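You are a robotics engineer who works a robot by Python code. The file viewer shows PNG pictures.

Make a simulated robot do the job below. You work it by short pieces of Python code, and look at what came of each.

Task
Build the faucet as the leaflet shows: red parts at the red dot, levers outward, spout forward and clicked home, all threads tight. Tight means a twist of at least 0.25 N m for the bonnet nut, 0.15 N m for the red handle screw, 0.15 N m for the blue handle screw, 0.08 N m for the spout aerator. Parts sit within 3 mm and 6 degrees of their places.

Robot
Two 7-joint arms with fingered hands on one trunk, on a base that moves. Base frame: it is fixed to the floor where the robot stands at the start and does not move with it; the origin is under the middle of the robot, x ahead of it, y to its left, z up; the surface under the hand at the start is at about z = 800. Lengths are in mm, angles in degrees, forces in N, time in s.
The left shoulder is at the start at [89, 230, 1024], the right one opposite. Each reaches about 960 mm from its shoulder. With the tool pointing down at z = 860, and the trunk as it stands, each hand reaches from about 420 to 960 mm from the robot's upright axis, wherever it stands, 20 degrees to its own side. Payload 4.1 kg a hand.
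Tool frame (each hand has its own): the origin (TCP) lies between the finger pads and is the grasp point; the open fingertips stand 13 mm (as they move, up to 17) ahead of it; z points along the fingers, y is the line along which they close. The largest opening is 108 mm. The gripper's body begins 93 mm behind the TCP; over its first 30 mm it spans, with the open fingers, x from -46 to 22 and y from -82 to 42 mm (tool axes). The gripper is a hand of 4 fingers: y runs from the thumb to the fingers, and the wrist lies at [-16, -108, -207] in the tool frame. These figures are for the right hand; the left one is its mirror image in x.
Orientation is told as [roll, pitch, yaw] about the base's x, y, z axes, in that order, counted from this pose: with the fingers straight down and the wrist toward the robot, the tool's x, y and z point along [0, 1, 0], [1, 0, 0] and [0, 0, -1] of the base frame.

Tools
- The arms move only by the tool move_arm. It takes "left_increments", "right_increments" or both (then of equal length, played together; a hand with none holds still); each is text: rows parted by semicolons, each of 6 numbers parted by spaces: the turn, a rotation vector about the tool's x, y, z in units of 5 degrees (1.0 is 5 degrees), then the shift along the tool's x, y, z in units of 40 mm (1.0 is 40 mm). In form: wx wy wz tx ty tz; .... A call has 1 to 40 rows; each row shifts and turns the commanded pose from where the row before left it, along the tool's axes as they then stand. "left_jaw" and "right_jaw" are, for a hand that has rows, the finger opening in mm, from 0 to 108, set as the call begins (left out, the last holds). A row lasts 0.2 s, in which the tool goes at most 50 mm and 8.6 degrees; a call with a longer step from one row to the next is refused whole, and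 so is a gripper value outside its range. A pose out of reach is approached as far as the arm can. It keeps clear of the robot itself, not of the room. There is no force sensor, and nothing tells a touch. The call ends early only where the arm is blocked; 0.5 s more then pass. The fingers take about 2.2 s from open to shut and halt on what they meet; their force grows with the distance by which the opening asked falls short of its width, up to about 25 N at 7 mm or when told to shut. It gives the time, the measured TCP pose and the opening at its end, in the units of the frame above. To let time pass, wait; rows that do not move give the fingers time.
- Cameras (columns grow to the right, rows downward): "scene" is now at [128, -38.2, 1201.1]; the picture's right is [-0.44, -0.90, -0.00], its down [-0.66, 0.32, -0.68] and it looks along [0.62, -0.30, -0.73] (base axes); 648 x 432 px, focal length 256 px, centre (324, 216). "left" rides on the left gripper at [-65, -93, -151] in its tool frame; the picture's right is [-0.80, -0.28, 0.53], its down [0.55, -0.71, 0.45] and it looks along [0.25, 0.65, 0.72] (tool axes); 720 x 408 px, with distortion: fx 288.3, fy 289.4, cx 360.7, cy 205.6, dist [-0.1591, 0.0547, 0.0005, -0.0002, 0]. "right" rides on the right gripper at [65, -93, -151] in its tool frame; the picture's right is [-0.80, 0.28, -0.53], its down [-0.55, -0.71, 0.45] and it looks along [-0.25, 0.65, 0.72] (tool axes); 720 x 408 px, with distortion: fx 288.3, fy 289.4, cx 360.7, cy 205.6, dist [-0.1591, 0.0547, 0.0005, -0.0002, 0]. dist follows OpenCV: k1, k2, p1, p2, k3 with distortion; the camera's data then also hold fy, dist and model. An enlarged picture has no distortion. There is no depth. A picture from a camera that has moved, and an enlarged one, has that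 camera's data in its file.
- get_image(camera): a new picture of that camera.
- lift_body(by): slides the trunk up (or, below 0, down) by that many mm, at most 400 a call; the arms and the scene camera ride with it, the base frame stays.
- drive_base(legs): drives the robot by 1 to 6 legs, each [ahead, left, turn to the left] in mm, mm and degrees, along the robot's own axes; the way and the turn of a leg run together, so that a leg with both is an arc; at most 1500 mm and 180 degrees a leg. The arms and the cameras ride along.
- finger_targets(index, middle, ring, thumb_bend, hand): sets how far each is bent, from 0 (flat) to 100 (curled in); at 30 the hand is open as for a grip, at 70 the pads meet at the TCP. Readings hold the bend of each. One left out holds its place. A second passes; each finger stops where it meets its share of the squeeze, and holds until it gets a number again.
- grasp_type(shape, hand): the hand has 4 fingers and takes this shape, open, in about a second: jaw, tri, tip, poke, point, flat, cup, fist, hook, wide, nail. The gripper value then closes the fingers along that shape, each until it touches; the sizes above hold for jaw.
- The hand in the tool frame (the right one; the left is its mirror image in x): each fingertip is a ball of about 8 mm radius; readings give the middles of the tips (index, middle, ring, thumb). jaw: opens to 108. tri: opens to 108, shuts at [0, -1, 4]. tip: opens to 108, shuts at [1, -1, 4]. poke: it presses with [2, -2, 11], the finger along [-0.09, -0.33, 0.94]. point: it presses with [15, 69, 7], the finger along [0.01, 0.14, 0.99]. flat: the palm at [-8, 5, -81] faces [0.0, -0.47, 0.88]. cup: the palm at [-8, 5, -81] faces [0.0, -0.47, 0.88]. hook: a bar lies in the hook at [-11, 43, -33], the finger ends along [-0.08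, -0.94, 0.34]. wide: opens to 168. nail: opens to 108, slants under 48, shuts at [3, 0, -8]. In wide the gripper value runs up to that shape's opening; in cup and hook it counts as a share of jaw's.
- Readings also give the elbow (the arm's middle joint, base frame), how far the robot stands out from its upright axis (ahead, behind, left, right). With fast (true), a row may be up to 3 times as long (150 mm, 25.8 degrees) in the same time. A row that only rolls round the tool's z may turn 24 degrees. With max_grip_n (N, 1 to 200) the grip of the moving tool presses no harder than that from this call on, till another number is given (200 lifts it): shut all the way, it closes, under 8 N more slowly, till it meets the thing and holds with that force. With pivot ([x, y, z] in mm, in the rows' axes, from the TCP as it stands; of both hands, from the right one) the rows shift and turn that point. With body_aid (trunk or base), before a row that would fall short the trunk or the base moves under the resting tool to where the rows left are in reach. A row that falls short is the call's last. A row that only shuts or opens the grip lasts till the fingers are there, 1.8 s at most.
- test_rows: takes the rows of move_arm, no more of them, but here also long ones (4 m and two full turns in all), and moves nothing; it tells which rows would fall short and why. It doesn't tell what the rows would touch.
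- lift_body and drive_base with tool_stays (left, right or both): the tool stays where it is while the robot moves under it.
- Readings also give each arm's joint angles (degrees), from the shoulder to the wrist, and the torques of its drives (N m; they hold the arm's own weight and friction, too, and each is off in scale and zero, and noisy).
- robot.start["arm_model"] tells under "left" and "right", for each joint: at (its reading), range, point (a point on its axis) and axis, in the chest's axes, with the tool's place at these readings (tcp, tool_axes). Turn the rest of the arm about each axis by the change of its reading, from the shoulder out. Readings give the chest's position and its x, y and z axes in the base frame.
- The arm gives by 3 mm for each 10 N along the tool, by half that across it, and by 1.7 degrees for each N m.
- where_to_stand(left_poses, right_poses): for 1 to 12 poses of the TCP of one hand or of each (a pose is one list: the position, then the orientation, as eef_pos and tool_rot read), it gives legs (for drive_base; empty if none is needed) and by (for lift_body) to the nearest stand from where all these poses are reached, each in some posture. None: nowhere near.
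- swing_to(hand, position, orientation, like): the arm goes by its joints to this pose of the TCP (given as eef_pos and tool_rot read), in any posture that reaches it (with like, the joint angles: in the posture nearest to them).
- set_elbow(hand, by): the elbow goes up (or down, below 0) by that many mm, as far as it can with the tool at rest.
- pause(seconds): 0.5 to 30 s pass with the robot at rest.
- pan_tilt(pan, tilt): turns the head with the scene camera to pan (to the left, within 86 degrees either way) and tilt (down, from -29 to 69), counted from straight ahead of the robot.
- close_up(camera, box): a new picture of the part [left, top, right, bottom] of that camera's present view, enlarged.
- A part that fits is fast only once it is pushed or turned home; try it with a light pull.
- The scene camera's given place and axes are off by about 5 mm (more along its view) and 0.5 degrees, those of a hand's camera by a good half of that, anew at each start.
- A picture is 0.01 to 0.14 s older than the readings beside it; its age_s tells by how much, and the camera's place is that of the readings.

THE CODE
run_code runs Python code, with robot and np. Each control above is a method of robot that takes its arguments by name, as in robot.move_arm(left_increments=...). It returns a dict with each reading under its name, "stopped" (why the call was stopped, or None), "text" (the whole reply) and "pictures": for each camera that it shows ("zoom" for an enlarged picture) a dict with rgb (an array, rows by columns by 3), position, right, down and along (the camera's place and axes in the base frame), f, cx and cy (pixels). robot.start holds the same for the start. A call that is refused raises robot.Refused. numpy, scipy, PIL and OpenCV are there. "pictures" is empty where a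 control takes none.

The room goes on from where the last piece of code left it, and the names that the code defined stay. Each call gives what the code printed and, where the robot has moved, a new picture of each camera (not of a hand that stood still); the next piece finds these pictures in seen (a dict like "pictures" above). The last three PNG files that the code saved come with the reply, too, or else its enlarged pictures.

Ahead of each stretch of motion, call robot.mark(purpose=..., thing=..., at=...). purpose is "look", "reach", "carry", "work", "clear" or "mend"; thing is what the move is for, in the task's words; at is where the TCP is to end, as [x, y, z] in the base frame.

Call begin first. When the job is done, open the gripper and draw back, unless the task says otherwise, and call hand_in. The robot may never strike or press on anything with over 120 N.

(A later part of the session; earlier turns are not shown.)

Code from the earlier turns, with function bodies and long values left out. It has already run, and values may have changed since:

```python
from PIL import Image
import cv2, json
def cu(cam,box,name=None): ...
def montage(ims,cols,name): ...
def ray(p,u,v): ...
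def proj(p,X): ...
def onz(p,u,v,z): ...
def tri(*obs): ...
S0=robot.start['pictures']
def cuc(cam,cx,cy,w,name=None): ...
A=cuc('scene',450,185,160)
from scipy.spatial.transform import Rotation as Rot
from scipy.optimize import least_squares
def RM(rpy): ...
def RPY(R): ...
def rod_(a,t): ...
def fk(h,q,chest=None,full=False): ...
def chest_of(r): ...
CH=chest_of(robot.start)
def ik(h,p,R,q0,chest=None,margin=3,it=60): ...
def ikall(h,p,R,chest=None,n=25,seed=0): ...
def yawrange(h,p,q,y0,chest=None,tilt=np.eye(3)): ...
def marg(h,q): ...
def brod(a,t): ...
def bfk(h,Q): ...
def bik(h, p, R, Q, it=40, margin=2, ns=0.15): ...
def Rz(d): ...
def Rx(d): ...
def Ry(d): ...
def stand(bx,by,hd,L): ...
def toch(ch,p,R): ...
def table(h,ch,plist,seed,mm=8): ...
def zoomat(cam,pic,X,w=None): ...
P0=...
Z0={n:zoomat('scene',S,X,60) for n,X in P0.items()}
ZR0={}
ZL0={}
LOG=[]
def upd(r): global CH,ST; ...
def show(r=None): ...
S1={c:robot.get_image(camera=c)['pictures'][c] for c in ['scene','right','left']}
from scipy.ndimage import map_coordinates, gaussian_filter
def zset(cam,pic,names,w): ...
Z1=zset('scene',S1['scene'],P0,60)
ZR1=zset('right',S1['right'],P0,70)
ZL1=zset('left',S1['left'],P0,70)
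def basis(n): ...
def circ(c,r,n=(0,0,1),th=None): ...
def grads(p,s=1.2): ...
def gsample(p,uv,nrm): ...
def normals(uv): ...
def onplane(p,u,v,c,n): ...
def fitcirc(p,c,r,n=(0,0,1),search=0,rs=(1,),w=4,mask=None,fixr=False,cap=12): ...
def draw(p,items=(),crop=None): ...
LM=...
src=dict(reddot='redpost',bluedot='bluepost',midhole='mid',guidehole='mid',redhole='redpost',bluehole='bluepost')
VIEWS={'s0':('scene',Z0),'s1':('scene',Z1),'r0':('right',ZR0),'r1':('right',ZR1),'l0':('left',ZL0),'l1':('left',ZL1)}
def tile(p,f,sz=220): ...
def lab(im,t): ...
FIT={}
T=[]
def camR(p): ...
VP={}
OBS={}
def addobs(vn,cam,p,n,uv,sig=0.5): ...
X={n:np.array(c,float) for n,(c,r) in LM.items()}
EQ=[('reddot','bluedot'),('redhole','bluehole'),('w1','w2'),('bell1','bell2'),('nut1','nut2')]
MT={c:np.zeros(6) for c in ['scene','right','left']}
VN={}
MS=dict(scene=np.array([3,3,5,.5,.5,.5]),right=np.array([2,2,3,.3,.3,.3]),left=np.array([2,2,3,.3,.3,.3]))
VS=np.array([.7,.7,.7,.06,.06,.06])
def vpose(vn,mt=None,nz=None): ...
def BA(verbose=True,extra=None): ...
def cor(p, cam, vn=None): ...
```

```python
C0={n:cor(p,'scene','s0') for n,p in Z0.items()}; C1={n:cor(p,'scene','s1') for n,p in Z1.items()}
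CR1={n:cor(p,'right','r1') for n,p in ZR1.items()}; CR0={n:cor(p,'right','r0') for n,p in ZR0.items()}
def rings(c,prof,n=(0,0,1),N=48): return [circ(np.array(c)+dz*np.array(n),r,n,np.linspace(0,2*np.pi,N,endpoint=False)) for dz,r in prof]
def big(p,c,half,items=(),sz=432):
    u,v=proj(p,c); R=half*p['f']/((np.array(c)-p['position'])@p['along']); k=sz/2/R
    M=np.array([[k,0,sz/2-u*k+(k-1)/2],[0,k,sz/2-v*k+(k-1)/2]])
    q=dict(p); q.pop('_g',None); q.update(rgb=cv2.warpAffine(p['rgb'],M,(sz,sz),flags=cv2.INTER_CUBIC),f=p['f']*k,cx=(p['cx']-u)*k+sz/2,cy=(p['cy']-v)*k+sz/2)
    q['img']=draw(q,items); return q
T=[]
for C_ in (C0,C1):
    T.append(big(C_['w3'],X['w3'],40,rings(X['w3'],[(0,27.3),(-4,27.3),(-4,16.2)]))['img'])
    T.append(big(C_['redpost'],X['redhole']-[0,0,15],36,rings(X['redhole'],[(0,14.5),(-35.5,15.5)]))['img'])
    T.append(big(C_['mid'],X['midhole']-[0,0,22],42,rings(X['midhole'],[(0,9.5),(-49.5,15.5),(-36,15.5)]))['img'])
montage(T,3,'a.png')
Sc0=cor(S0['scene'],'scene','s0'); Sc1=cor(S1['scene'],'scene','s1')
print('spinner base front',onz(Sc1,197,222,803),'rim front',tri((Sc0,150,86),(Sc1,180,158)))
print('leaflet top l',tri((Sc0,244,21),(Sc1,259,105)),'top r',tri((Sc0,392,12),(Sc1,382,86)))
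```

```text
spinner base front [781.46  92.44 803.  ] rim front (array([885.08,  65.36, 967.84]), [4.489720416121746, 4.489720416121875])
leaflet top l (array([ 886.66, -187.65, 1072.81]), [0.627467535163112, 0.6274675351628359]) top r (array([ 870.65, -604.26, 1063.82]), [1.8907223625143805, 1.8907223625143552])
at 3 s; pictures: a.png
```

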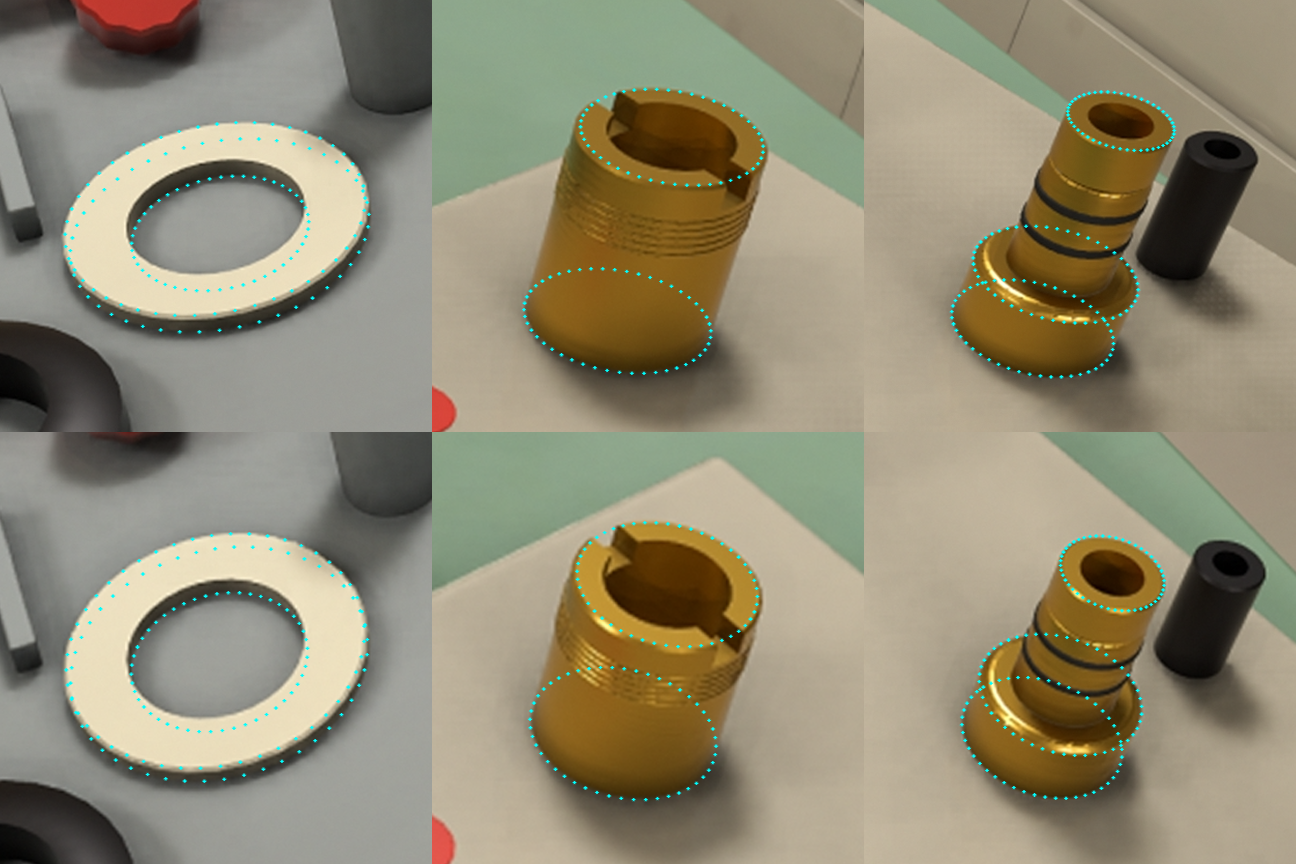

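```python
def ikc(p,R,seed,h='right',ch=None,it=80):
    a,b=toch(ch or CH,p,R); Q,ok,mg,P=bik(h,a[None],b[None],np.array(seed,float)[None],it=it)
    return Q[0],ok[0],mg[0],(ch or CH)[1]@P[0,3]+(ch or CH)[0]
for y in (75,90,105,115,125):
    for z in (825,940):
        print(y,z,*ikc([653,121,z],RM([0,0,y]),[70,11,-71,36,-67,65,100]))
q1=ikc([640,100,940],RM([0,0,105]),[70,11,-71,36,-67,65,100])[0]
q0=np.array(ST['right_joint angles'])
for s in np.linspace(0,1,9):
    p,R,P,_=fk('right',q0+(q1-q0)*s,None,True); print(p.round(0),RPY(R).round(0),'wrist',P[5].round(0),'elbow',P[3].round(0))
```

```text
75 825 [ 77.1   21.21 -89.34  57.69 -66.75  36.84 141.88] True 30.121891032155276 [ 465.81 -254.5  1125.24]
75 940 [ 91.25  27.14 -96.75  66.06 -54.88  37.31 145.51] True 26.49110673251414 [ 474.34 -264.5  1228.15]
90 825 [ 72.42  17.07 -78.53  48.58 -65.8   50.9  119.7 ] True 40.06895890058837 [ 457.65 -236.29 1092.47]
90 940 [ 83.38  23.42 -81.84  57.14 -59.33  53.43 127.27] True 44.73388811899447 [ 473.64 -254.81 1175.51]
105 825 [ 72.95  11.67 -76.25  36.89 -60.94  63.18  99.55] True 34.66573997566121 [ 454.59 -200.46 1087.74]
105 940 [ 82.24  18.43 -77.74  46.93 -56.38  65.98 108.58] True 41.432384281612144 [ 472.48 -224.97 1160.26]
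115 825 [ 75.04   6.95 -79.03  26.49 -55.41  71.38  86.07] True 24.49076801675501 [ 451.33 -166.38 1092.34]
115 940 [ 83.46  14.64 -78.92  38.89 -52.52  73.83  96.27] True 36.889450475917364 [ 471.02 -198.23 1160.6 ]
125 825 [  78.83   -1.51 -102.09    8.66  -30.55   81.42   69.34] True 6.664302917542798 [ 436.24 -110.43 1092.47]
125 940 [ 85.58   9.96 -83.06  29.06 -47.2   82.    83.61] True 27.06359075997244 [ 466.84 -164.51 1163.79]
[ 466. -518. 1344.] [0. 0. 0.] wrist [ 358. -535. 1552.] elbow [  34. -461. 1503.]
[ 479. -569. 1285.] [ 7. -3.  5.] wrist [ 364. -620. 1482.] elbow [  43. -538. 1431.]
[ 516. -577. 1204.] [13. -5. 12.] wrist [ 405. -664. 1391.] elbow [  81. -589. 1351.]
[ 570. -537. 1122.] [17. -7. 21.] wrist [ 475. -656. 1299.] elbow [ 145. -609. 1273.]
[ 628. -451. 1051.] [19. -9. 34.] wrist [ 560. -595. 1222.] elbow [ 226. -594. 1210.]
[ 674. -328. 1000.] [ 17. -10.  49.] wrist [ 640. -485. 1170.] elbow [ 312. -546. 1167.]
[ 694. -184.  969.] [ 13. -10.  67.] wrist [ 696. -338. 1145.] elbow [ 389. -469. 1147.]
[682. -36. 952.] [ 7. -7. 86.] wrist [ 713. -171. 1141.] elbow [ 446. -369. 1148.]
[640. 100. 940.] [  0.   0. 105.] wrist [ 684.   -0. 1147.] elbow [ 472. -257. 1163.]
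at 3 s; pictures: none, as the robot has not moved
```

```python
robot.mark(purpose='reach',thing='washer',at=[653,121,825])
r=upd(robot.grasp_type(shape='tri',hand='right')); show()
CMD=[np.array([645,108,930.]),RM([0,0,105])]
q1=ikc(CMD[0],CMD[1],[82,18,-77,47,-56,66,108])[0]
r=upd(robot.swing_to(hand='right',position=CMD[0].tolist(),orientation=[0,0,105],like=q1.tolist())); show()
```

```text
t 3.9 pos [470.1, -520.1, 1342.6] rot [0.2, 0.1, 0.0] open 105.3 stop None
  q [17.1, 147.0, -29.4, 88.0, -21.2, 56.8, 155.4] elbow [34.2, -461.9, 1504.6] chest [3.1, -1.1, 1191.9]
  tips [[10.2, 60.1, 3.7], [-10.0, 62.1, 3.9], [-27.3, -6.9, -57.6], [-7.3, -60.5, 2.0]] bend [30.0, 30.0, 93.0, 31.0] tq [4.56, 13.15, 6.44, -8.49, 1.41, -0.65, -0.01]
t 8.9 pos [644.8, 108.1, 929.9] rot [-0.2, 0.1, 105.1] open 105.3 stop None
  q [82.7, 22.4, -82.3, 53.9, -53.4, 61.6, 109.5] elbow [472.1, -251.8, 1168.7] chest [6.2, -0.3, 1191.9]
  tips [[10.2, 60.1, 3.7], [-10.0, 62.1, 3.9], [-27.6, -8.0, -58.9], [-7.3, -60.5, 2.0]] bend [30.0, 30.0, 95.0, 31.0] tq [23.18, 5.4, 9.03, -1.86, 1.62, -0.17, -0.03]
at 9 s; pictures: scene, right
```

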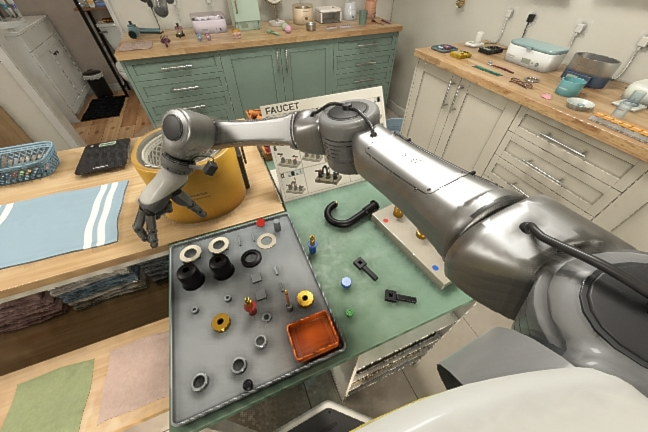

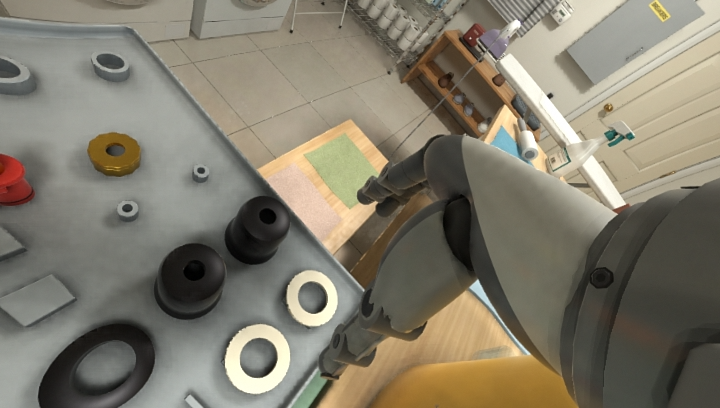

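```python
RAD=dict(reddot=7.95,bluedot=7.95,midhole=5.8,guidehole=3.3,redhole=10.25,bluehole=10.25,w1=16.15,w2=16.15,w3=16.15,bell1=7.55,bell2=7.55,nut1=7.4,nut2=7.4)
NV=[0]; PICS={}
def snap(cam):
    p=robot.get_image(camera=cam)['pictures'][cam]; NV[0]+=1; vn='%s%d'%(cam[0],NV[0]+1); PICS[vn]=p; p['cam']=cam; p['vn']=vn
    p['tcp']=(np.array(ST['right_eef_pos']),RM(ST['right_tool_rot'])); p['cmd']=(CMD[0].copy(),CMD[1].copy())
    VP[vn]=(cam,np.array(p['position'],float),camR(p)); return p
def zm(p,c,half):
    # enlarged corrected picture around 3D point c; half = half height in mm
    cam=p['cam']; pc=cor(p,cam,p['vn']); c=np.array(c,float); uv=proj(pc,c); d=np.linalg.norm(c-pc['position'])
    a,b=basis(c-pc['position']); ext=np.abs(proj(pc,np.array([c+half*a,c-half*a,c+half*b,c-half*b]))-uv).max()
    W,H=(648,432) if cam=='scene' else (720,408)
    z=cuc(cam,uv[0],uv[1],min(W,max(2*ext*W/H,50))); 
    q=cor(z,cam,p['vn']); q['raw']=z; q['cam']=cam; q['vn']=p['vn']; return q
def look(p,names,search=24,name='l.png',alias={}):
    T=[]
    for n in names:
        W,H=(648,432) if p['cam']=='scene' else (720,408)
        pc=cor(p,p['cam'],p['vn']); u,v=proj(pc,X[n])
        if not(4<u<W-4 and 4<v<H-4): print('out',n); continue
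        z=zm(p,X[n],RAD[n]*2.2); f=fitcirc(z,X[n],RAD[n],search=search)
        good=f['n']>=40 and abs(f['r']-RAD[n])<.25
        if good: addobs(p['vn'],p['cam'],z['raw'],n,f['uv'])
        T.append(lab(tile(z,f,180),'%s %.2f n%d %s'%(n,f['r'],f['n'],'' if good else 'X')))
        print(n,'off',(f['c']-X[n])[:2],good)
    if name and T: montage(T,min(7,len(T)),name)
pr=snap('right'); ps=snap('scene')
look(pr,['w1','w2','bell1','bell2','nut1'],search=40,name='a.png')
look(ps,['w1','w2','w3','nut1','nut2','reddot'],name=None)
BA()
z=zm(ps,CMD[0]-[0,0,-30],90); Image.fromarray(z['rgb']).save('b.png')
```

```text
w1 off [ 4.2  -1.46] True
w2 off [ 4.4  -0.41] True
bell1 off [ 3.64 -0.74] False
bell2 off [ 4.12 -0.04] False
nut1 off [ 5.78 -0.2 ] True
w1 off [0.35 0.23] True
w2 off [0.38 0.21] True
w3 off [0.31 0.11] True
nut1 off [0.06 0.31] True
nut2 off [0.17 0.06] True
reddot off [ 0.2  -0.14] True
scene [-5.7   1.94  3.48 -0.   -0.28 -0.18] +- [1.29 1.58 1.47 0.09 0.14 0.14]
right [ 0.26 -1.81 -2.41 -0.02 -0.03 -0.04] +- [1.27 1.35 1.69 0.15 0.13 0.14]
left [ 0.22 -0.49  2.1   0.25 -0.02 -0.16] +- [1.72 1.59 2.   0.19 0.19 0.17]
  view l0 [-0.06  0.02 -0.   -0.    0.    0.  ]
  view l1 [ 0.17 -0.05 -0.07  0.01 -0.   -0.01]
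  view r0 [ 0.83 -0.66 -0.38 -0.02  0.09  0.01]
  view r1 [-0.76  0.47  0.36 -0.01 -0.08  0.02]
  view r2 [-0.31 -0.08  0.23  0.02 -0.01 -0.03]
  view s0 [-0.06  0.09  0.06 -0.   -0.    0.01]
  view s1 [ 0.05  0.1  -0.06 -0.   -0.   -0.  ]
  view s3 [ 0.11  0.11 -0.13  0.   -0.   -0.  ]
   bell1 [572.62 127.15 857.28] +- [1.28 1.25 2.16]
   bell2 [568.52  52.31 857.27] +- [1.13 1.13 2.16]
   bluedot [ 326.59 -437.67  831.04] +- [1.18 0.91 2.33]
   bluehole [ 331.56 -485.53  866.82] +- [1.28 1.02 2.31]
   guidehole [ 430.37 -517.44  858.81] +- [1.4  1.05 2.34]
   midhole [ 426.03 -475.64  880.86] +- [1.27 0.97 2.28]
   nut1 [431.05  81.86 819.48] +- [0.96 0.99 2.12]
   nut2 [ 400.58 -109.64  819.47] +- [0.69 0.83 2.12]
   reddot [ 515.49 -418.06  831.02] +- [1.24 0.99 2.34]
   redhole [ 520.48 -465.8   866.82] +- [1.34 1.06 2.31]
   w1 [657.36 122.53 815.17] +- [1.29 1.42 2.23]
   w2 [653.28  47.71 815.18] +- [1.17 1.31 2.23]
   w3 [615.47 -78.32 807.07] +- [1.   1.13 2.27]
rms 0.15578207510950104 bad []
at 9 s; pictures: a.png, b.png
```

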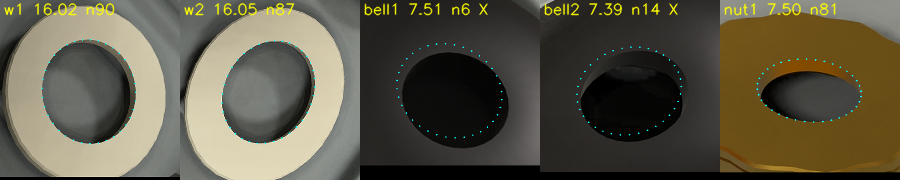

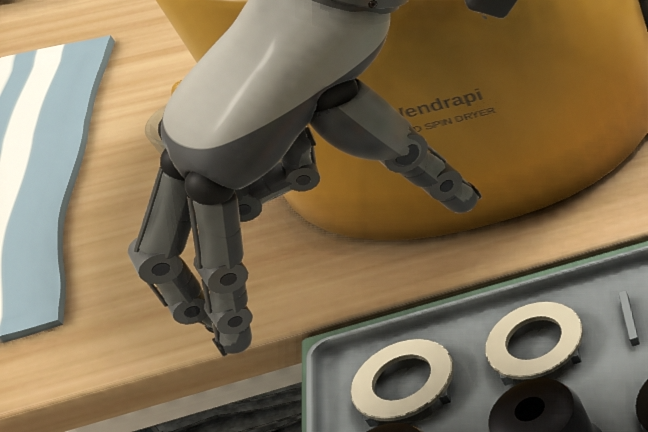

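```python
def tipsW(pose=None,r=None):
    r=r or ST; p,R=pose or (np.array(r['right_eef_pos']),RM(r['right_tool_rot']))
    return np.array(r['right_fingertips'])@R.T+p
def ball(pic,c,r=8): return circ(c,r,(np.array(c)-pic['position'])/np.linalg.norm(np.array(c)-pic['position']),np.linspace(0,2*np.pi,30,endpoint=False))
def tcp_from_cam(p):
    # tool pose implied by the hand camera's (corrected) place
    t,R=vpose(p['vn']); m=MT['right']; Rg=R@Rot.from_rotvec(np.radians(m[3:])).as_matrix().T; tg=t-Rg@m[:3]
    Rt=Rg@CAMR.T; return tg-Rt@CAMT,Rt
ts=[];Rs=[]
for r,p in ((robot.start,S0['right']),(LOG[0],S1['right']),(ST,pr)):
    Rt=RM(r['right_tool_rot']); ts.append(Rt.T@(p['position']-r['right_eef_pos'])); Rs.append(Rt.T@camR(p)); print(ts[-1],Rs[-1].T.round(4).tolist())
CAMT=np.array([65,-93,-151.]); CAMR=Rot.from_matrix(Rs).mean().as_matrix()
print(tcp_from_cam(pr)[0],RPY(tcp_from_cam(pr)[1]))
T=[]
for p,pose in ((ps,None),(pr,tcp_from_cam(pr))):
    tw=tipsW(pose)
    for k in (0,3):
        z=zm(p,tw[k],25); T.append(big(z,tw[k],25,[ball(z,t) for t in tw])['img'])
montage(T,4,'a.png')
```

```text
[  66.86  -94.36 -150.92] [[-0.7973, 0.2845, -0.5323], [-0.5501, -0.7054, 0.447], [-0.2484, 0.6492, 0.7189]]
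[  64.23  -92.03 -151.06] [[-0.7961, 0.2825, -0.5352], [-0.5505, -0.7054, 0.4465], [-0.2513, 0.6501, 0.7171]]
[  65.23  -94.28 -151.26] [[-0.7985, 0.2819, -0.5318], [-0.5477, -0.7067, 0.4478], [-0.2496, 0.6489, 0.7188]]
[644.48 106.63 930.3 ] [ -0.12   0.11 105.06]
at 9 s; pictures: a.png
```

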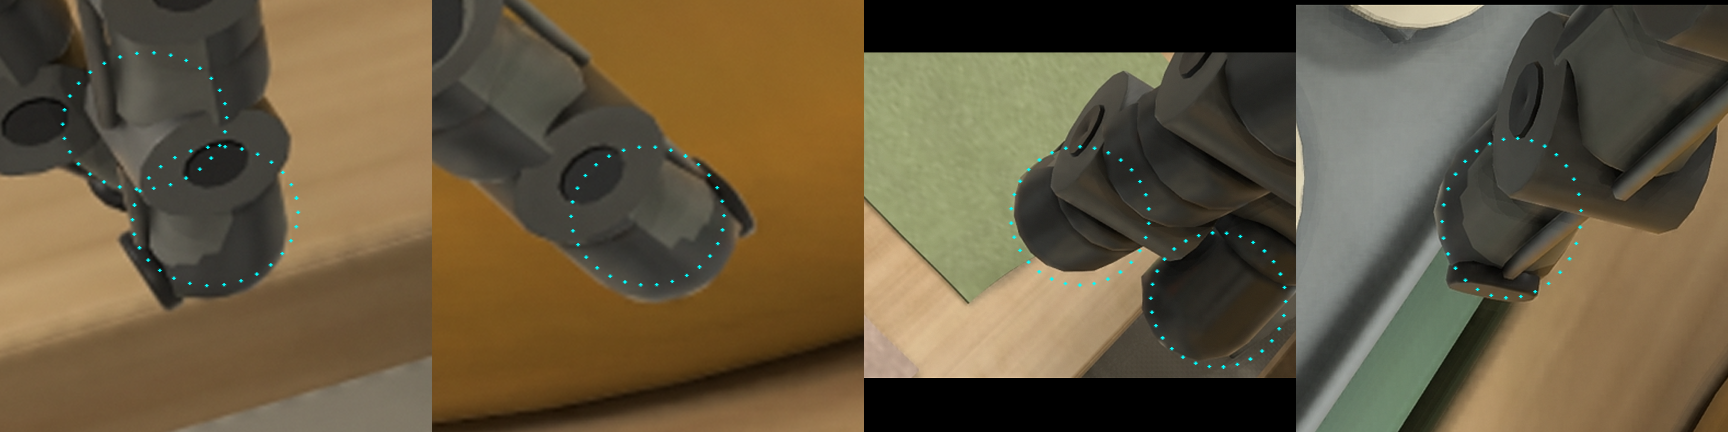

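```python
def topview(p,c,half,z=None,sz=500,grid=10,items=()):
    # resample picture on the horizontal plane z; up = +x, left = +y
    c=np.array(c,float); z=c[2] if z is None else z; g=(np.arange(sz)+.5-sz/2)*2*half/sz
    XX,YY=np.meshgrid(c[0]-g,c[1]-g,indexing='ij'); uv=proj(p,np.stack([XX.ravel(),YY.ravel(),np.full(sz*sz,z)],1)).reshape(sz,sz,2).astype(np.float32)-.5
    im=cv2.remap(p['rgb'],uv[...,0],uv[...,1],cv2.INTER_CUBIC); k=sz/2/half
    if grid:
        ov=im.copy()
        for x in np.arange(np.ceil((c[0]-half)/grid)*grid,c[0]+half,grid):
            v=int((c[0]-x)*k+sz/2); cv2.line(ov,(0,v),(sz,v),(255,255,0),1); cv2.putText(im,'%d'%x,(1,v-2),0,.38,(255,255,0),1,cv2.LINE_AA)
        for y in np.arange(np.ceil((c[1]-half)/grid)*grid,c[1]+half,grid):
            u=int((c[1]-y)*k+sz/2); cv2.line(ov,(u,0),(u,sz),(255,255,0),1); cv2.putText(im,'%d'%y,(u+1,sz-3),0,.38,(255,255,0),1,cv2.LINE_AA)
        im=cv2.addWeighted(im,.75,ov,.25,0)
    for it in items:
        for x,y,_ in np.atleast_2d(it): cv2.circle(im,(int(((c[1]-y)*k+sz/2-.5)*16),int(((c[0]-x)*k+sz/2-.5)*16)),18,(0,255,255),-1,cv2.LINE_AA,4)
    return im
a=topview(zm(pr,X['w1'],45),X['w1'],45,811); b=topview(zm(ps,[648,-28,811],45),[648,-28,811],45,811)
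montage([a,b],2,'a.png')
```

```text
at 9 s; pictures: a.png
```

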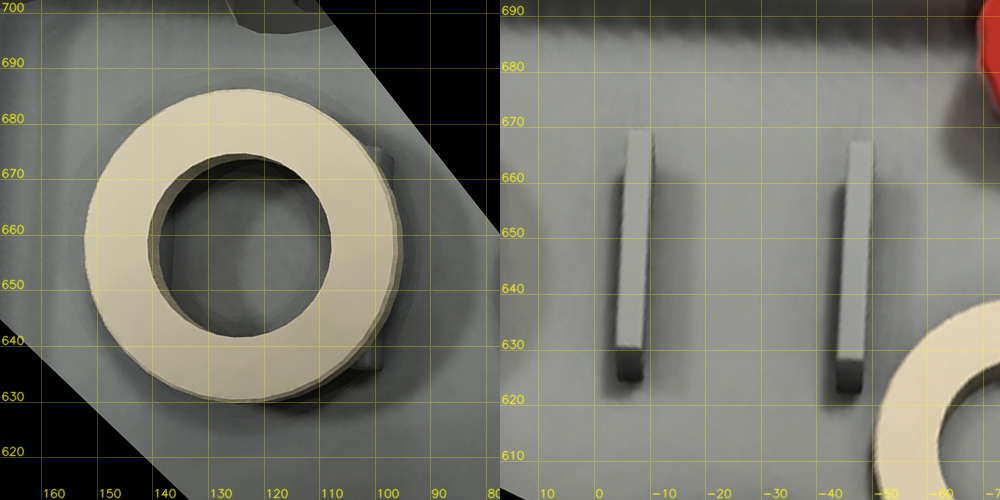

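```python
c=[660,150,812]
za=zm(pr,c,60); zb=zm(ps,c,60)
montage([topview(za,c,50,812),topview(zb,c,50,812),topview(C0['w1'],c,50,812)],3,'a.png')
```

```text
at 9 s; pictures: a.png
```

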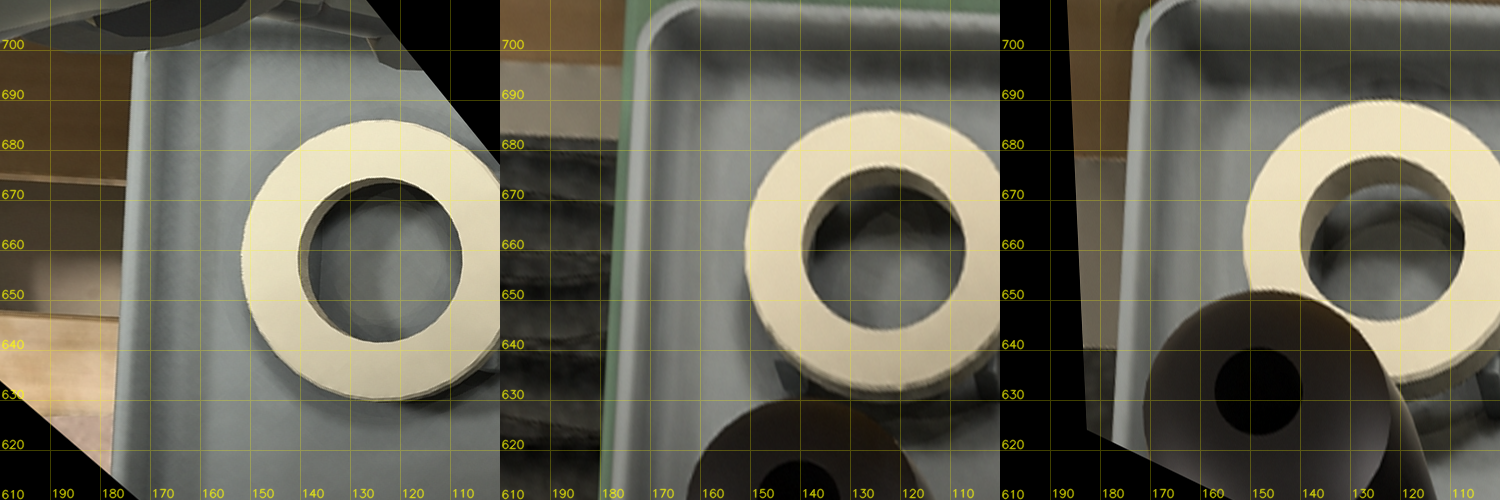

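```python
from scipy.spatial.transform import Slerp
def mkrows(poses,start=None):
    p,R=start or CMD; out=[]
    for p2,R2 in poses:
        w=np.degrees(Rot.from_matrix(R.T@R2).as_rotvec())/5; t=R.T@(p2-p)/40
        out.append(' '.join('%.5f'%x for x in np.r_[w,t])); p,R=p2,R2
    return '; '.join(out)
def seg(a,b,step=40,rot=8.0,n=None):
    (p,R),(p2,R2)=a,b; rv=Rot.from_matrix(R.T@R2).as_rotvec(); ang=np.degrees(np.linalg.norm(rv))
    n=n or max(1,int(np.ceil(max(np.linalg.norm(p2-p)/step,ang/rot)-1e-6)))
    return [(p+(p2-p)*k/n,R@Rot.from_rotvec(rv*k/n).as_matrix()) for k in range(1,n+1)]
def W(p,o=None,step=40,rot=8.0):
    R=None if o is None else (RM([0,0,o]) if np.isscalar(o) else (RM(o) if np.shape(o)==(3,) else np.array(o)))
    return (np.array(p,float),R,step,rot)
def path(*wps,smooth=True):
    a=(CMD[0],CMD[1]); out=[]
    for p,R,step,rot in wps:
        b=(p,a[1] if R is None else R); out+=seg(a,b,step,rot); a=b
    return out
def play(poses,jaw=None,hold=0,test=False,quiet=False,**kw):
    poses=list(poses)+[poses[-1] if poses else tuple(CMD)]*hold
    if test:
        r=robot.test_rows(right_increments=mkrows(poses[:40])); print(r['text']); return r
    for i in range(0,len(poses),40):
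        ch=poses[i:i+40]; a=dict(right_increments=mkrows(ch),**kw)
        if jaw is not None and i==0: a['right_jaw']=float(jaw)
        r=upd(robot.move_arm(**a)); CMD[0],CMD[1]=ch[-1][0].copy(),ch[-1][1].copy()
        if r['stopped']: print('STOPPED',r['text']); break
    if not quiet: show(); print('  cmd',CMD[0],RPY(CMD[1]),'dev',np.array(r['right_eef_pos'])-CMD[0])
    return r
def go(*wps,**kw): return play(path(*wps),**kw)
robot.mark(purpose='reach',thing='washer',at=[657,122,822])
go(W([657.4,122.5,845],99,step=20),jaw=61)
```

```text
t 10.4 pos [656.1, 123.1, 844.5] rot [0.2, -0.2, 98.9] open 55.2 stop None
  q [76.8, 16.3, -84.2, 45.4, -54.3, 55.4, 108.0] elbow [465.6, -221.8, 1116.6] chest [6.4, -0.2, 1192.0]
  tips [[8.9, 35.4, 3.9], [-9.6, 36.0, 3.8], [-27.4, -6.9, -59.9], [-3.5, -34.0, 2.9]] bend [49.0, 49.0, 95.0, 50.0] tq [23.87, 4.62, 7.85, -1.49, 1.5, -0.15, -0.01]
  cmd [657.4 122.5 845. ] [ 0.  0. 99.] dev [-1.3  0.6 -0.5]
at 10 s; pictures: scene, right
```

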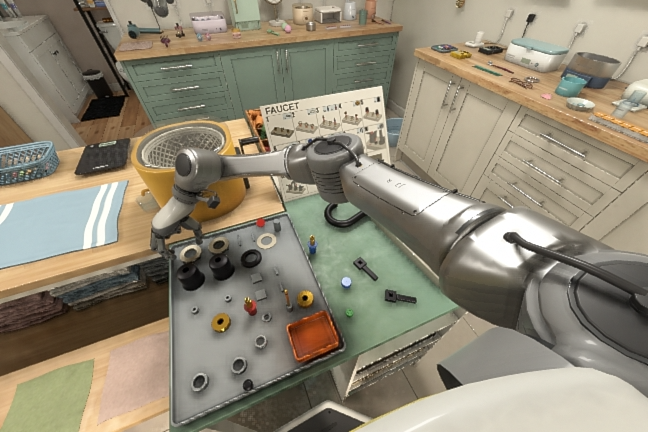

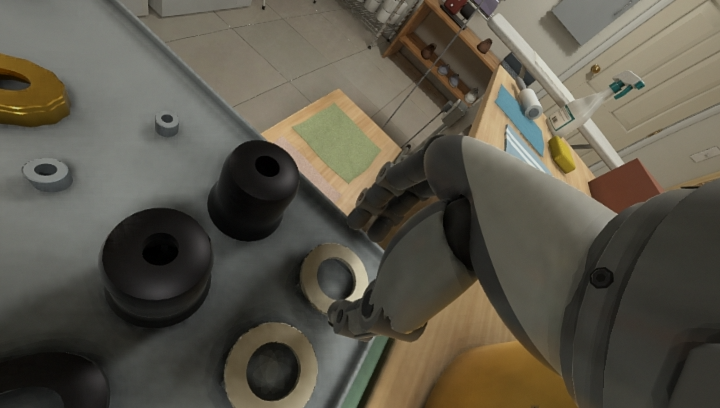

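```python
r=robot.get_image(camera='right'); print(r['text'])
pr=snap('right'); ps=snap('scene')
look(pr,['w1','w2','bell1','bell2'],name='a.png'); look(ps,['w2','w3','nut1','nut2','reddot'],name=None)
BA(False); print(MT,X['w1'],VN[pr['vn']]); print(tcp_from_cam(pr)[0],RPY(tcp_from_cam(pr)[1]))
```

```text
taken
w1 off [-0.33 -0.19] True
w2 off [-0.3  -0.17] True
bell1 off [-0.35 -0.09] True
bell2 off [-0.46  0.01] True
w2 off [-0.03  0.01] True
w3 off [-0.07  0.01] True
nut1 off [-0.03 -0.  ] True
nut2 off [-0.06  0.11] True
reddot off [-2.87 -1.71] False
rms 0.15564228888485035 bad []
{'scene': array([-5.54,  1.95,  3.54,  0.01, -0.29, -0.19]), 'right': array([ 0.2 , -1.48, -2.48,  0.04, -0.01, -0.06]), 'left': array([ 0.21, -0.56,  2.07,  0.24, -0.03, -0.18])} [657.33 122.5  815.12] [ 0.15  0.07  0.03  0.02  0.01 -0.01]
[655.97 120.98 845.54] [ 0.11  0.1  98.89]
at 10 s; pictures: a.png
```

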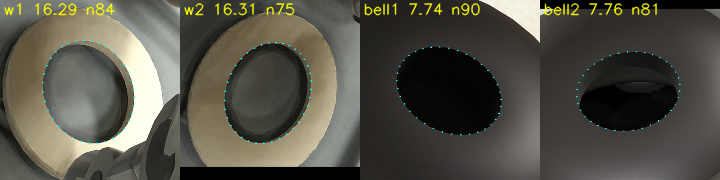

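```python
go(W([658.0,122.7,831],99,step=5),jaw=67)
```

```text
t 11.5 pos [657.4, 122.4, 832.7] rot [0.0, 0.1, 98.8] open 67.1 stop None
  q [75.9, 15.3, -84.6, 44.0, -54.4, 55.0, 106.9] elbow [462.1, -215.2, 1106.0] chest [6.2, -0.2, 1192.0]
  tips [[9.4, 41.4, 5.0], [-10.7, 40.1, 5.3], [-27.4, -6.9, -59.9], [-4.4, -41.3, 3.2]] bend [45.0, 45.0, 95.0, 45.0] tq [22.94, 3.81, 7.79, -1.36, 1.54, -0.22, -0.01]
  cmd [658.  122.7 831. ] [ 0.  0. 99.] dev [-0.6 -0.3  1.7]
at 12 s; pictures: scene, right
```

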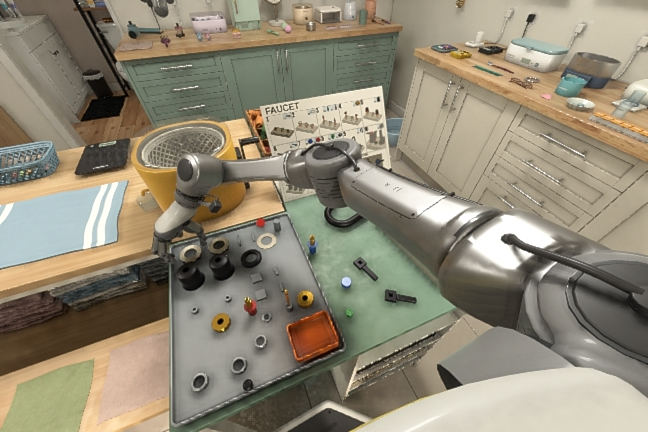

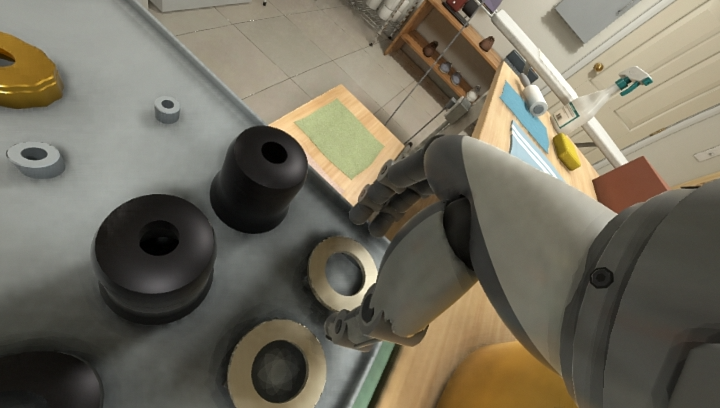

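```python
go(W([658.0,122.7,817.3],99,step=4),jaw=63.5)
pr=snap('right'); ps=snap('scene')
look(pr,['w1','w2','bell1','bell2'],name=None)
BA(False); tp=tcp_from_cam(pr); print(tp[0],RPY(tp[1]))
z=zm(pr,X['w1'],50); z2=zm(ps,X['w1'],55); montage([z['rgb'],z2['rgb']],2,'a.png')
```

```text
t 12.8 pos [658.3, 120.5, 820.1] rot [-0.1, -0.2, 98.9] open 62.4 stop None
  q [74.7, 14.6, -84.4, 42.4, -54.1, 54.7, 105.2] elbow [456.9, -215.3, 1100.2] chest [5.7, 0.1, 1192.4]
  tips [[8.7, 39.2, 4.4], [-9.7, 37.1, 4.4], [-27.0, -7.6, -58.7], [-3.6, -40.6, 2.9]] bend [47.0, 49.0, 95.0, 46.0] tq [20.7, 2.51, 6.42, -1.01, 1.02, -0.33, -0.06]
  cmd [658.  122.7 817.3] [ 0.  0. 99.] dev [ 0.3 -2.2  2.8]
w1 off [1.09 1.21] True
w2 off [1.09 1.44] True
bell1 off [1.4  1.08] True
bell2 off [1.44 1.42] True
rms 0.150311568329554 bad []
[657.29 120.57 819.63] [-0.05 -0.23 98.89]
at 13 s; pictures: scene, right, a.png
```

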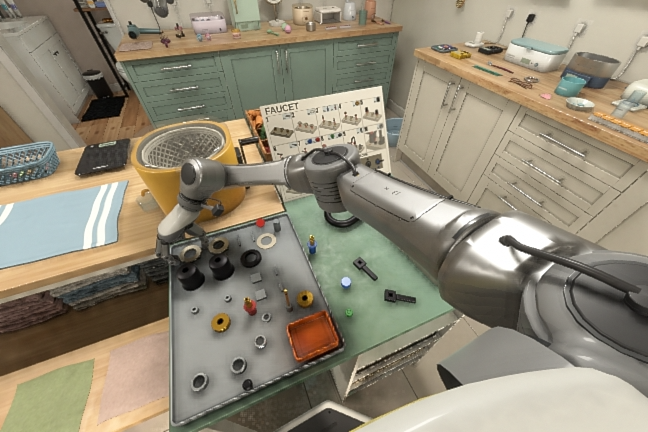

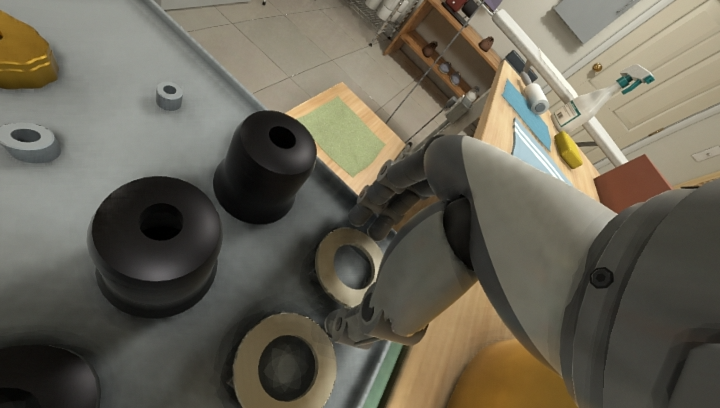

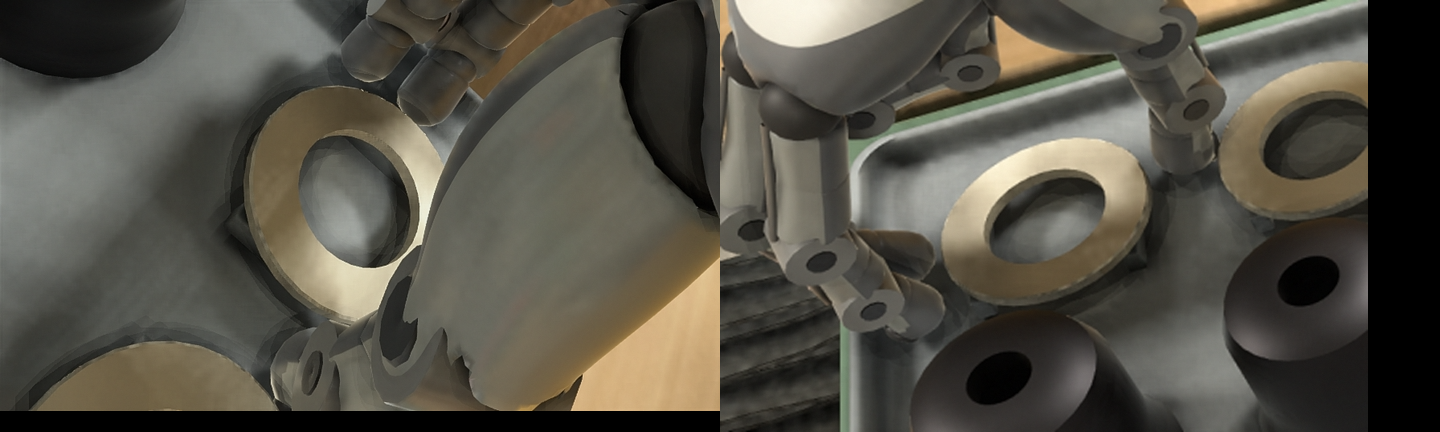

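```python
play([],jaw=0,hold=1,max_grip_n=10)
pr=snap('right'); ps=snap('scene')
look(pr,['w2','bell1','bell2'],name=None)
BA(False); tp=tcp_from_cam(pr); print(tp[0],RPY(tp[1]))
z=zm(pr,X['w1'],50); z2=zm(ps,X['w1'],55); montage([z['rgb'],z2['rgb']],2,'a.png')
```

```text
t 13.9 pos [658.0, 123.0, 817.9] rot [-0.1, -0.1, 98.9] open 49.2 stop None
  q [74.7, 14.4, -84.6, 42.3, -54.2, 54.7, 105.3] elbow [461.1, -217.5, 1099.3] chest [5.6, 0.6, 1191.9]
  tips [[9.7, 30.6, 4.0], [-9.1, 31.0, 3.9], [-27.2, -7.2, -61.1], [-2.1, -34.1, 2.8]] bend [53.0, 52.0, 96.0, 51.0] tq [21.5, 4.05, 6.39, -2.09, 0.98, 0.11, -0.03]
  cmd [658.  122.7 817.3] [ 0.  0. 99.] dev [0.  0.3 0.6]
w2 off [ 0.3  -0.53] True
bell1 off [ 1.39 -1.8 ] True
bell2 off [ 1.49 -0.76] True
rms 0.17315440467196594 bad []
[657.33 122.17 817.76] [ 0.04 -0.12 98.93]
at 14 s; pictures: scene, right, a.png
```

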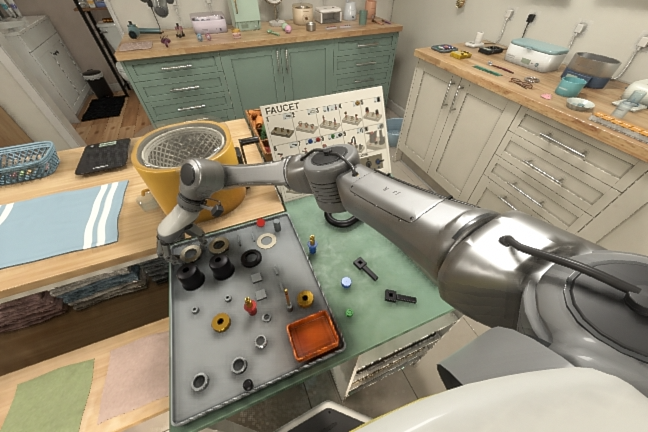

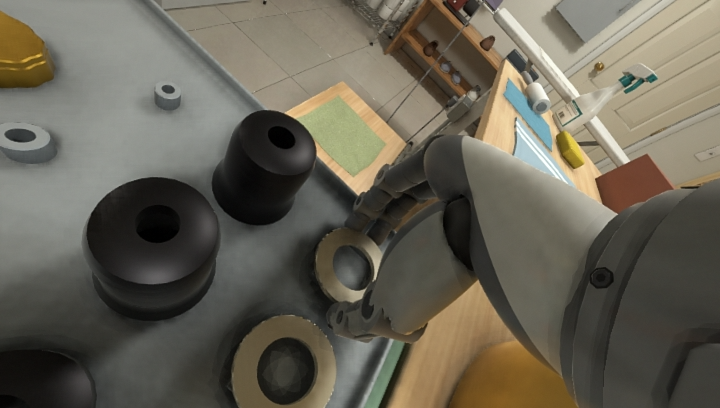

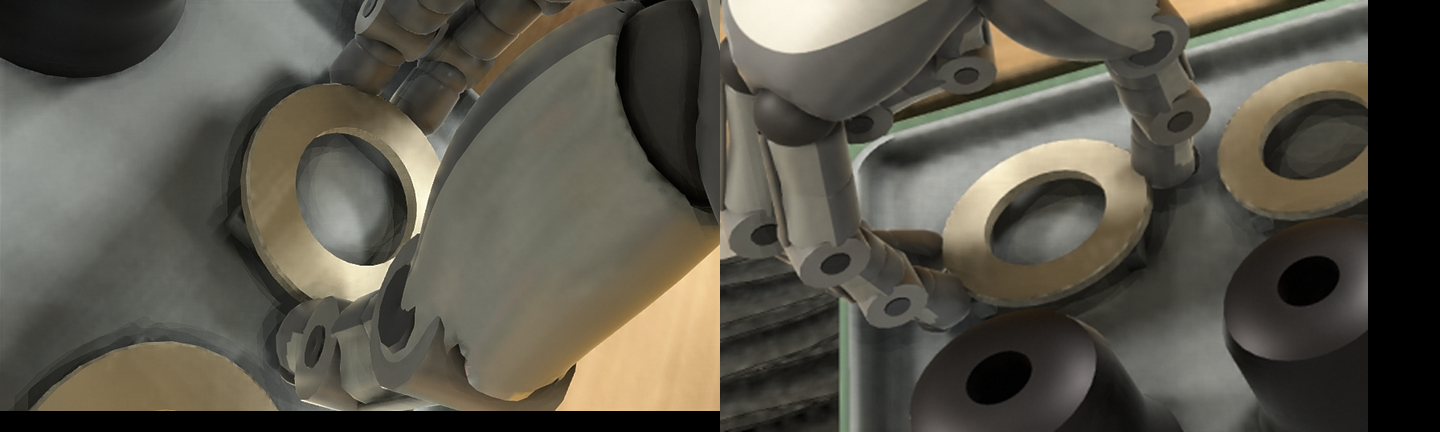

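```python
def forget(n):
    # the part has been moved: keep old observations under another name
    k=n+'_old'
    for key in [o for o in OBS if o[1]==n]: OBS[key[0],k]=OBS.pop(key)
    X[k]=X[n].copy()
    for i,(a,b) in enumerate(EQ): EQ[i]=(k if a==n else a,k if b==n else b)
forget('w1')
robot.mark(purpose='carry',thing='washer',at=[520,-466,842])
ps_=path(W([658,122.7,835],99,step=9),W([652,110,900],97,step=35),W([630,40,935],93,step=45),W([540,-400,935],65,step=48),W([520.5,-465.8,905],60,step=36),W([520.5,-465.8,888],60,step=17))
play(ps_,test=True)
go(W([658,122.7,835],99,step=9))
```

```text
every row is in reach
right fingertips at the last pose, as now bent (base frame): [[527.0, -435.0, 884.0], [544.0, -444.0, 884.0], [540.0, -486.0, 949.0], [506.0, -497.0, 885.0]]
t 14.8 pos [659.1, 122.2, 834.7] rot [-0.1, 0.2, 98.8] open 46.6 stop None
  q [76.2, 15.7, -84.5, 44.6, -54.5, 55.0, 107.3] elbow [463.5, -218.8, 1113.8] chest [5.8, 0.4, 1191.9]
  tips [[8.4, 29.8, 3.5], [-8.7, 30.1, 3.6], [-27.0, -5.5, -69.0], [-2.1, -34.1, 2.8]] bend [54.0, 53.0, 100.0, 53.0] tq [22.7, 3.47, 8.02, -1.61, 1.59, -0.05, -0.03]
  cmd [658.  122.7 835. ] [ 0.  0. 99.] dev [ 1.1 -0.5 -0.3]
at 15 s; pictures: scene, right
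```

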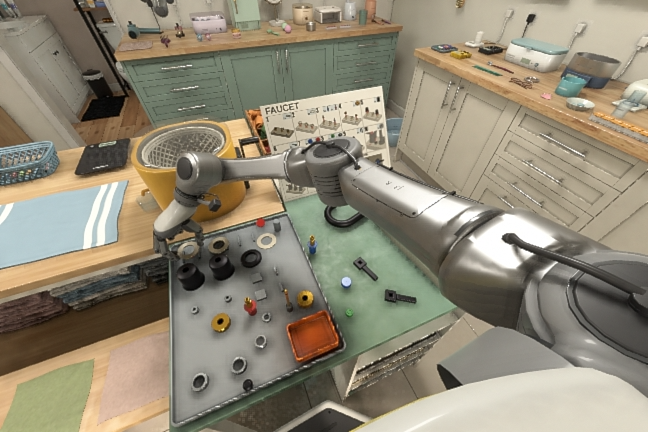

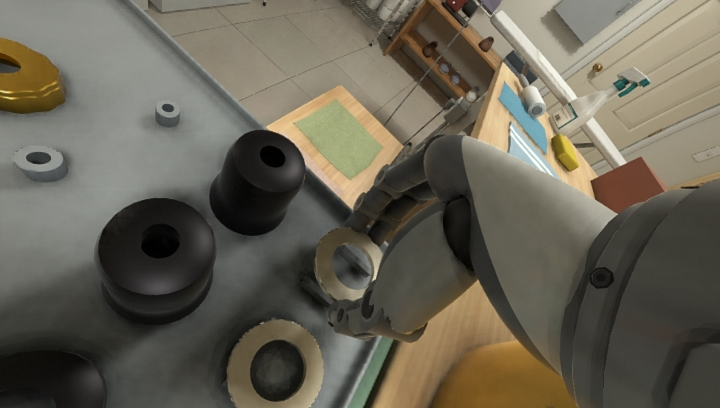

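```python
def fit3(views,c,n,rings_,w=4,iters=4,fixn=False,search=0,masks=None,show_='f.png',half=None):
    # fit a stack of coaxial circles [(dz,r),..] in several corrected pictures; returns centre and axis
    c=np.array(c,float); n=np.array(n,float); n/=np.linalg.norm(n)
    for it in range(iters):
        D=[]; a,b=basis(n)
        for vi,p in enumerate(views):
            for ri,(dz,r) in enumerate(rings_):
                uv=proj(p,circ(c+dz*n,r,n)); nr=normals(uv); sh=np.zeros(2); ww=w
                mk=np.ones(90,bool) if masks is None or masks[ri] is None else masks[ri](circ([0,0,0],1,n),p,c)
                if it==0 and search:
                    g=np.arange(-search,search+1,1.5); dd=np.stack(np.meshgrid(g,g),-1).reshape(-1,2)
                    sc=np.minimum(gsample(p,uv[mk][None]+dd[:,None],nr[mk][None]),10).mean(1); sh=dd[sc.argmax()]
                ts=np.arange(-ww,ww+.01,.25); G=gsample(p,(uv+sh)[:,None]+ts[None,:,None]*nr[:,None],nr[:,None]); k=G.argmax(1)
                ok=mk&(k>0)&(k<len(ts)-1)&(G.max(1)>1.2); D.append((p,dz,r,uv+sh+ts[k][:,None]*nr,nr,ok))
        def f(x):
            nn=n+(0 if fixn else x[3]*a+x[4]*b); nn=nn/np.linalg.norm(nn)
            return np.r_[np.concatenate([((proj(p,circ(c+x[:3]+dz*nn,r,nn))-E)*nr).sum(1)[ok] for p,dz,r,E,nr,ok in D]),x[:3]*.05,x[3:]*.5]
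        s=least_squares(f,np.zeros(5),loss='cauchy',f_scale=.8 if it else 3); c=c+s.x[:3]
        if not fixn: n=n+s.x[3]*a+s.x[4]*b; n/=np.linalg.norm(n)
    if show_: montage([big(p,c,half or max(r for _,r in rings_)*1.5,rings(c,rings_,n,36))['img'] for p in views],len(views),show_)
    print('centre',c,'axis tilt deg',np.degrees(n[:2]),'inliers',int((abs(s.fun)<1).sum()),'of',len(s.fun))
    return c,n
pr=snap('right'); ps=snap('scene')
look(pr,['w2','bell1','bell2'],name=None);look(ps,['w2','w3','nut1','nut2'],name=None); BA(False); tp=tcp_from_cam(pr); print(tp[0],RPY(tp[1]))
c0=tp[0]+[0,0,-2.5]
c,n=fit3([zm(pr,c0,40),zm(ps,c0,40)],c0,[0,0,1],[(0,16.25),(0,27)],search=15,show_='a.png')
print('in tool',tp[1].T@(c-tp[0]),tp[1].T@n)
```

```text
w2 off [ 1.17 -1.31] True
bell1 off [ 1.3  -1.46] True
bell2 off [ 1.24 -1.28] True
w2 off [-0.09 -0.06] True
w3 off [-0.12 -0.05] True
nut1 off [-0.04 -0.07] True
nut2 off [-0.06  0.01] True
rms 0.16870547714315753 bad []
[657.06 121.51 835.26] [-0.03  0.15 98.91]
centre [656.38 122.5  832.16] axis tilt deg [-0.99  0.03] inliers 227 of 284
in tool [0.52 1.1  3.1 ] [ 0.02  0.   -1.  ]
at 15 s; pictures: a.png
```

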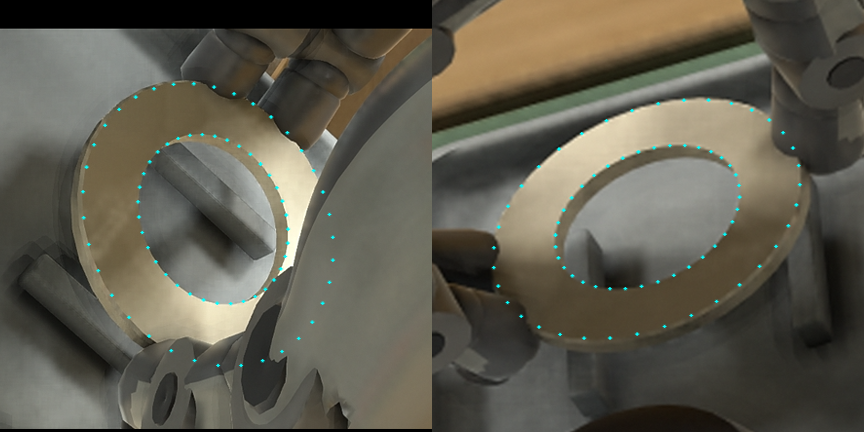

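```python
def inhand_target(off,target,R): return np.array(target,float)-R@np.array(off,float)
Rt=RM([0,0,60]); t=inhand_target([0.5,1.1,3.1],X['redhole']+[0,0,14],Rt)
go(W([654,115,890],97,step=30),W([630,40,930],93,step=45),W([545,-390,930],66,step=48),W(t+[0,0,18],60,step=42),W(t,60,step=18),max_grip_n=6)
pr=snap('right'); ps=snap('scene')
look(pr,['reddot','bluedot','midhole','guidehole'],name='b.png');look(ps,['w2','w3','nut1','nut2','bluedot','midhole','bluehole'],name=None); BA(False); tp=tcp_from_cam(pr); print(tp[0],RPY(tp[1]),MT,X['redhole'])
c0=tp[0]+tp[1]@[.5,1.1,3.1]
c,n=fit3([zm(pr,c0,45),zm(ps,c0,45)],c0,[0,0,1],[(0,16.25),(0,27)],search=15,show_='a.png')
print('in tool',tp[1].T@(c-tp[0]),tp[1].T@n,'to post',c-X['redhole'])
```

```text
t 19.6 pos [520.4, -467.6, 884.8] rot [-0.1, 0.2, 59.9] open 47.4 stop None
  q [44.1, 93.8, -74.9, 90.7, -36.8, 43.2, 95.6] elbow [173.4, -610.8, 1232.6] chest [4.0, -1.1, 1192.2]
  tips [[9.9, 29.5, 4.0], [-8.7, 30.1, 3.6], [-27.0, -3.7, -70.8], [-2.1, -34.1, 2.8]] bend [54.0, 53.0, 100.0, 53.0] tq [10.68, 15.65, 9.28, -2.66, 1.33, 0.07, -0.04]
  cmd [ 520.88 -467.41  883.21] [ 0.  0. 60.] dev [-0.48 -0.19  1.59]
reddot off [-1.07  1.79] True
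out bluedot
midhole off [-1.03  1.7 ] True
guidehole off [ 0.92 -1.12] False
w2 off [-0.1   0.13] True
w3 off [-0.03  0.01] True
nut1 off [-0.03 -0.  ] True
nut2 off [-0.04 -0.02] True
bluedot off [-0.11  0.13] True
midhole off [-0.1   0.16] True
bluehole off [-0.12  0.18] True
rms 0.17328843705407476 bad []
[ 519.98 -468.18  883.19] [-0.08  0.2  59.88] {'scene': array([-6.73,  2.14,  3.52,  0.03, -0.14, -0.05]), 'right': array([-0.08, -1.09, -3.47, -0.1 ,  0.12,  0.07]), 'left': array([ 0.41, -0.9 ,  1.92,  0.38,  0.06, -0.07])} [ 519.63 -466.49  866.71]
centre [ 519.23 -468.86  881.11] axis tilt deg [1.4  0.14] inliers 228 of 306
in tool [ 0.31 -0.96  2.08] [-0.02  0.01 -1.  ] to post [-0.41 -2.37 14.39]
at 20 s; pictures: scene, right, b.png, a.png
```

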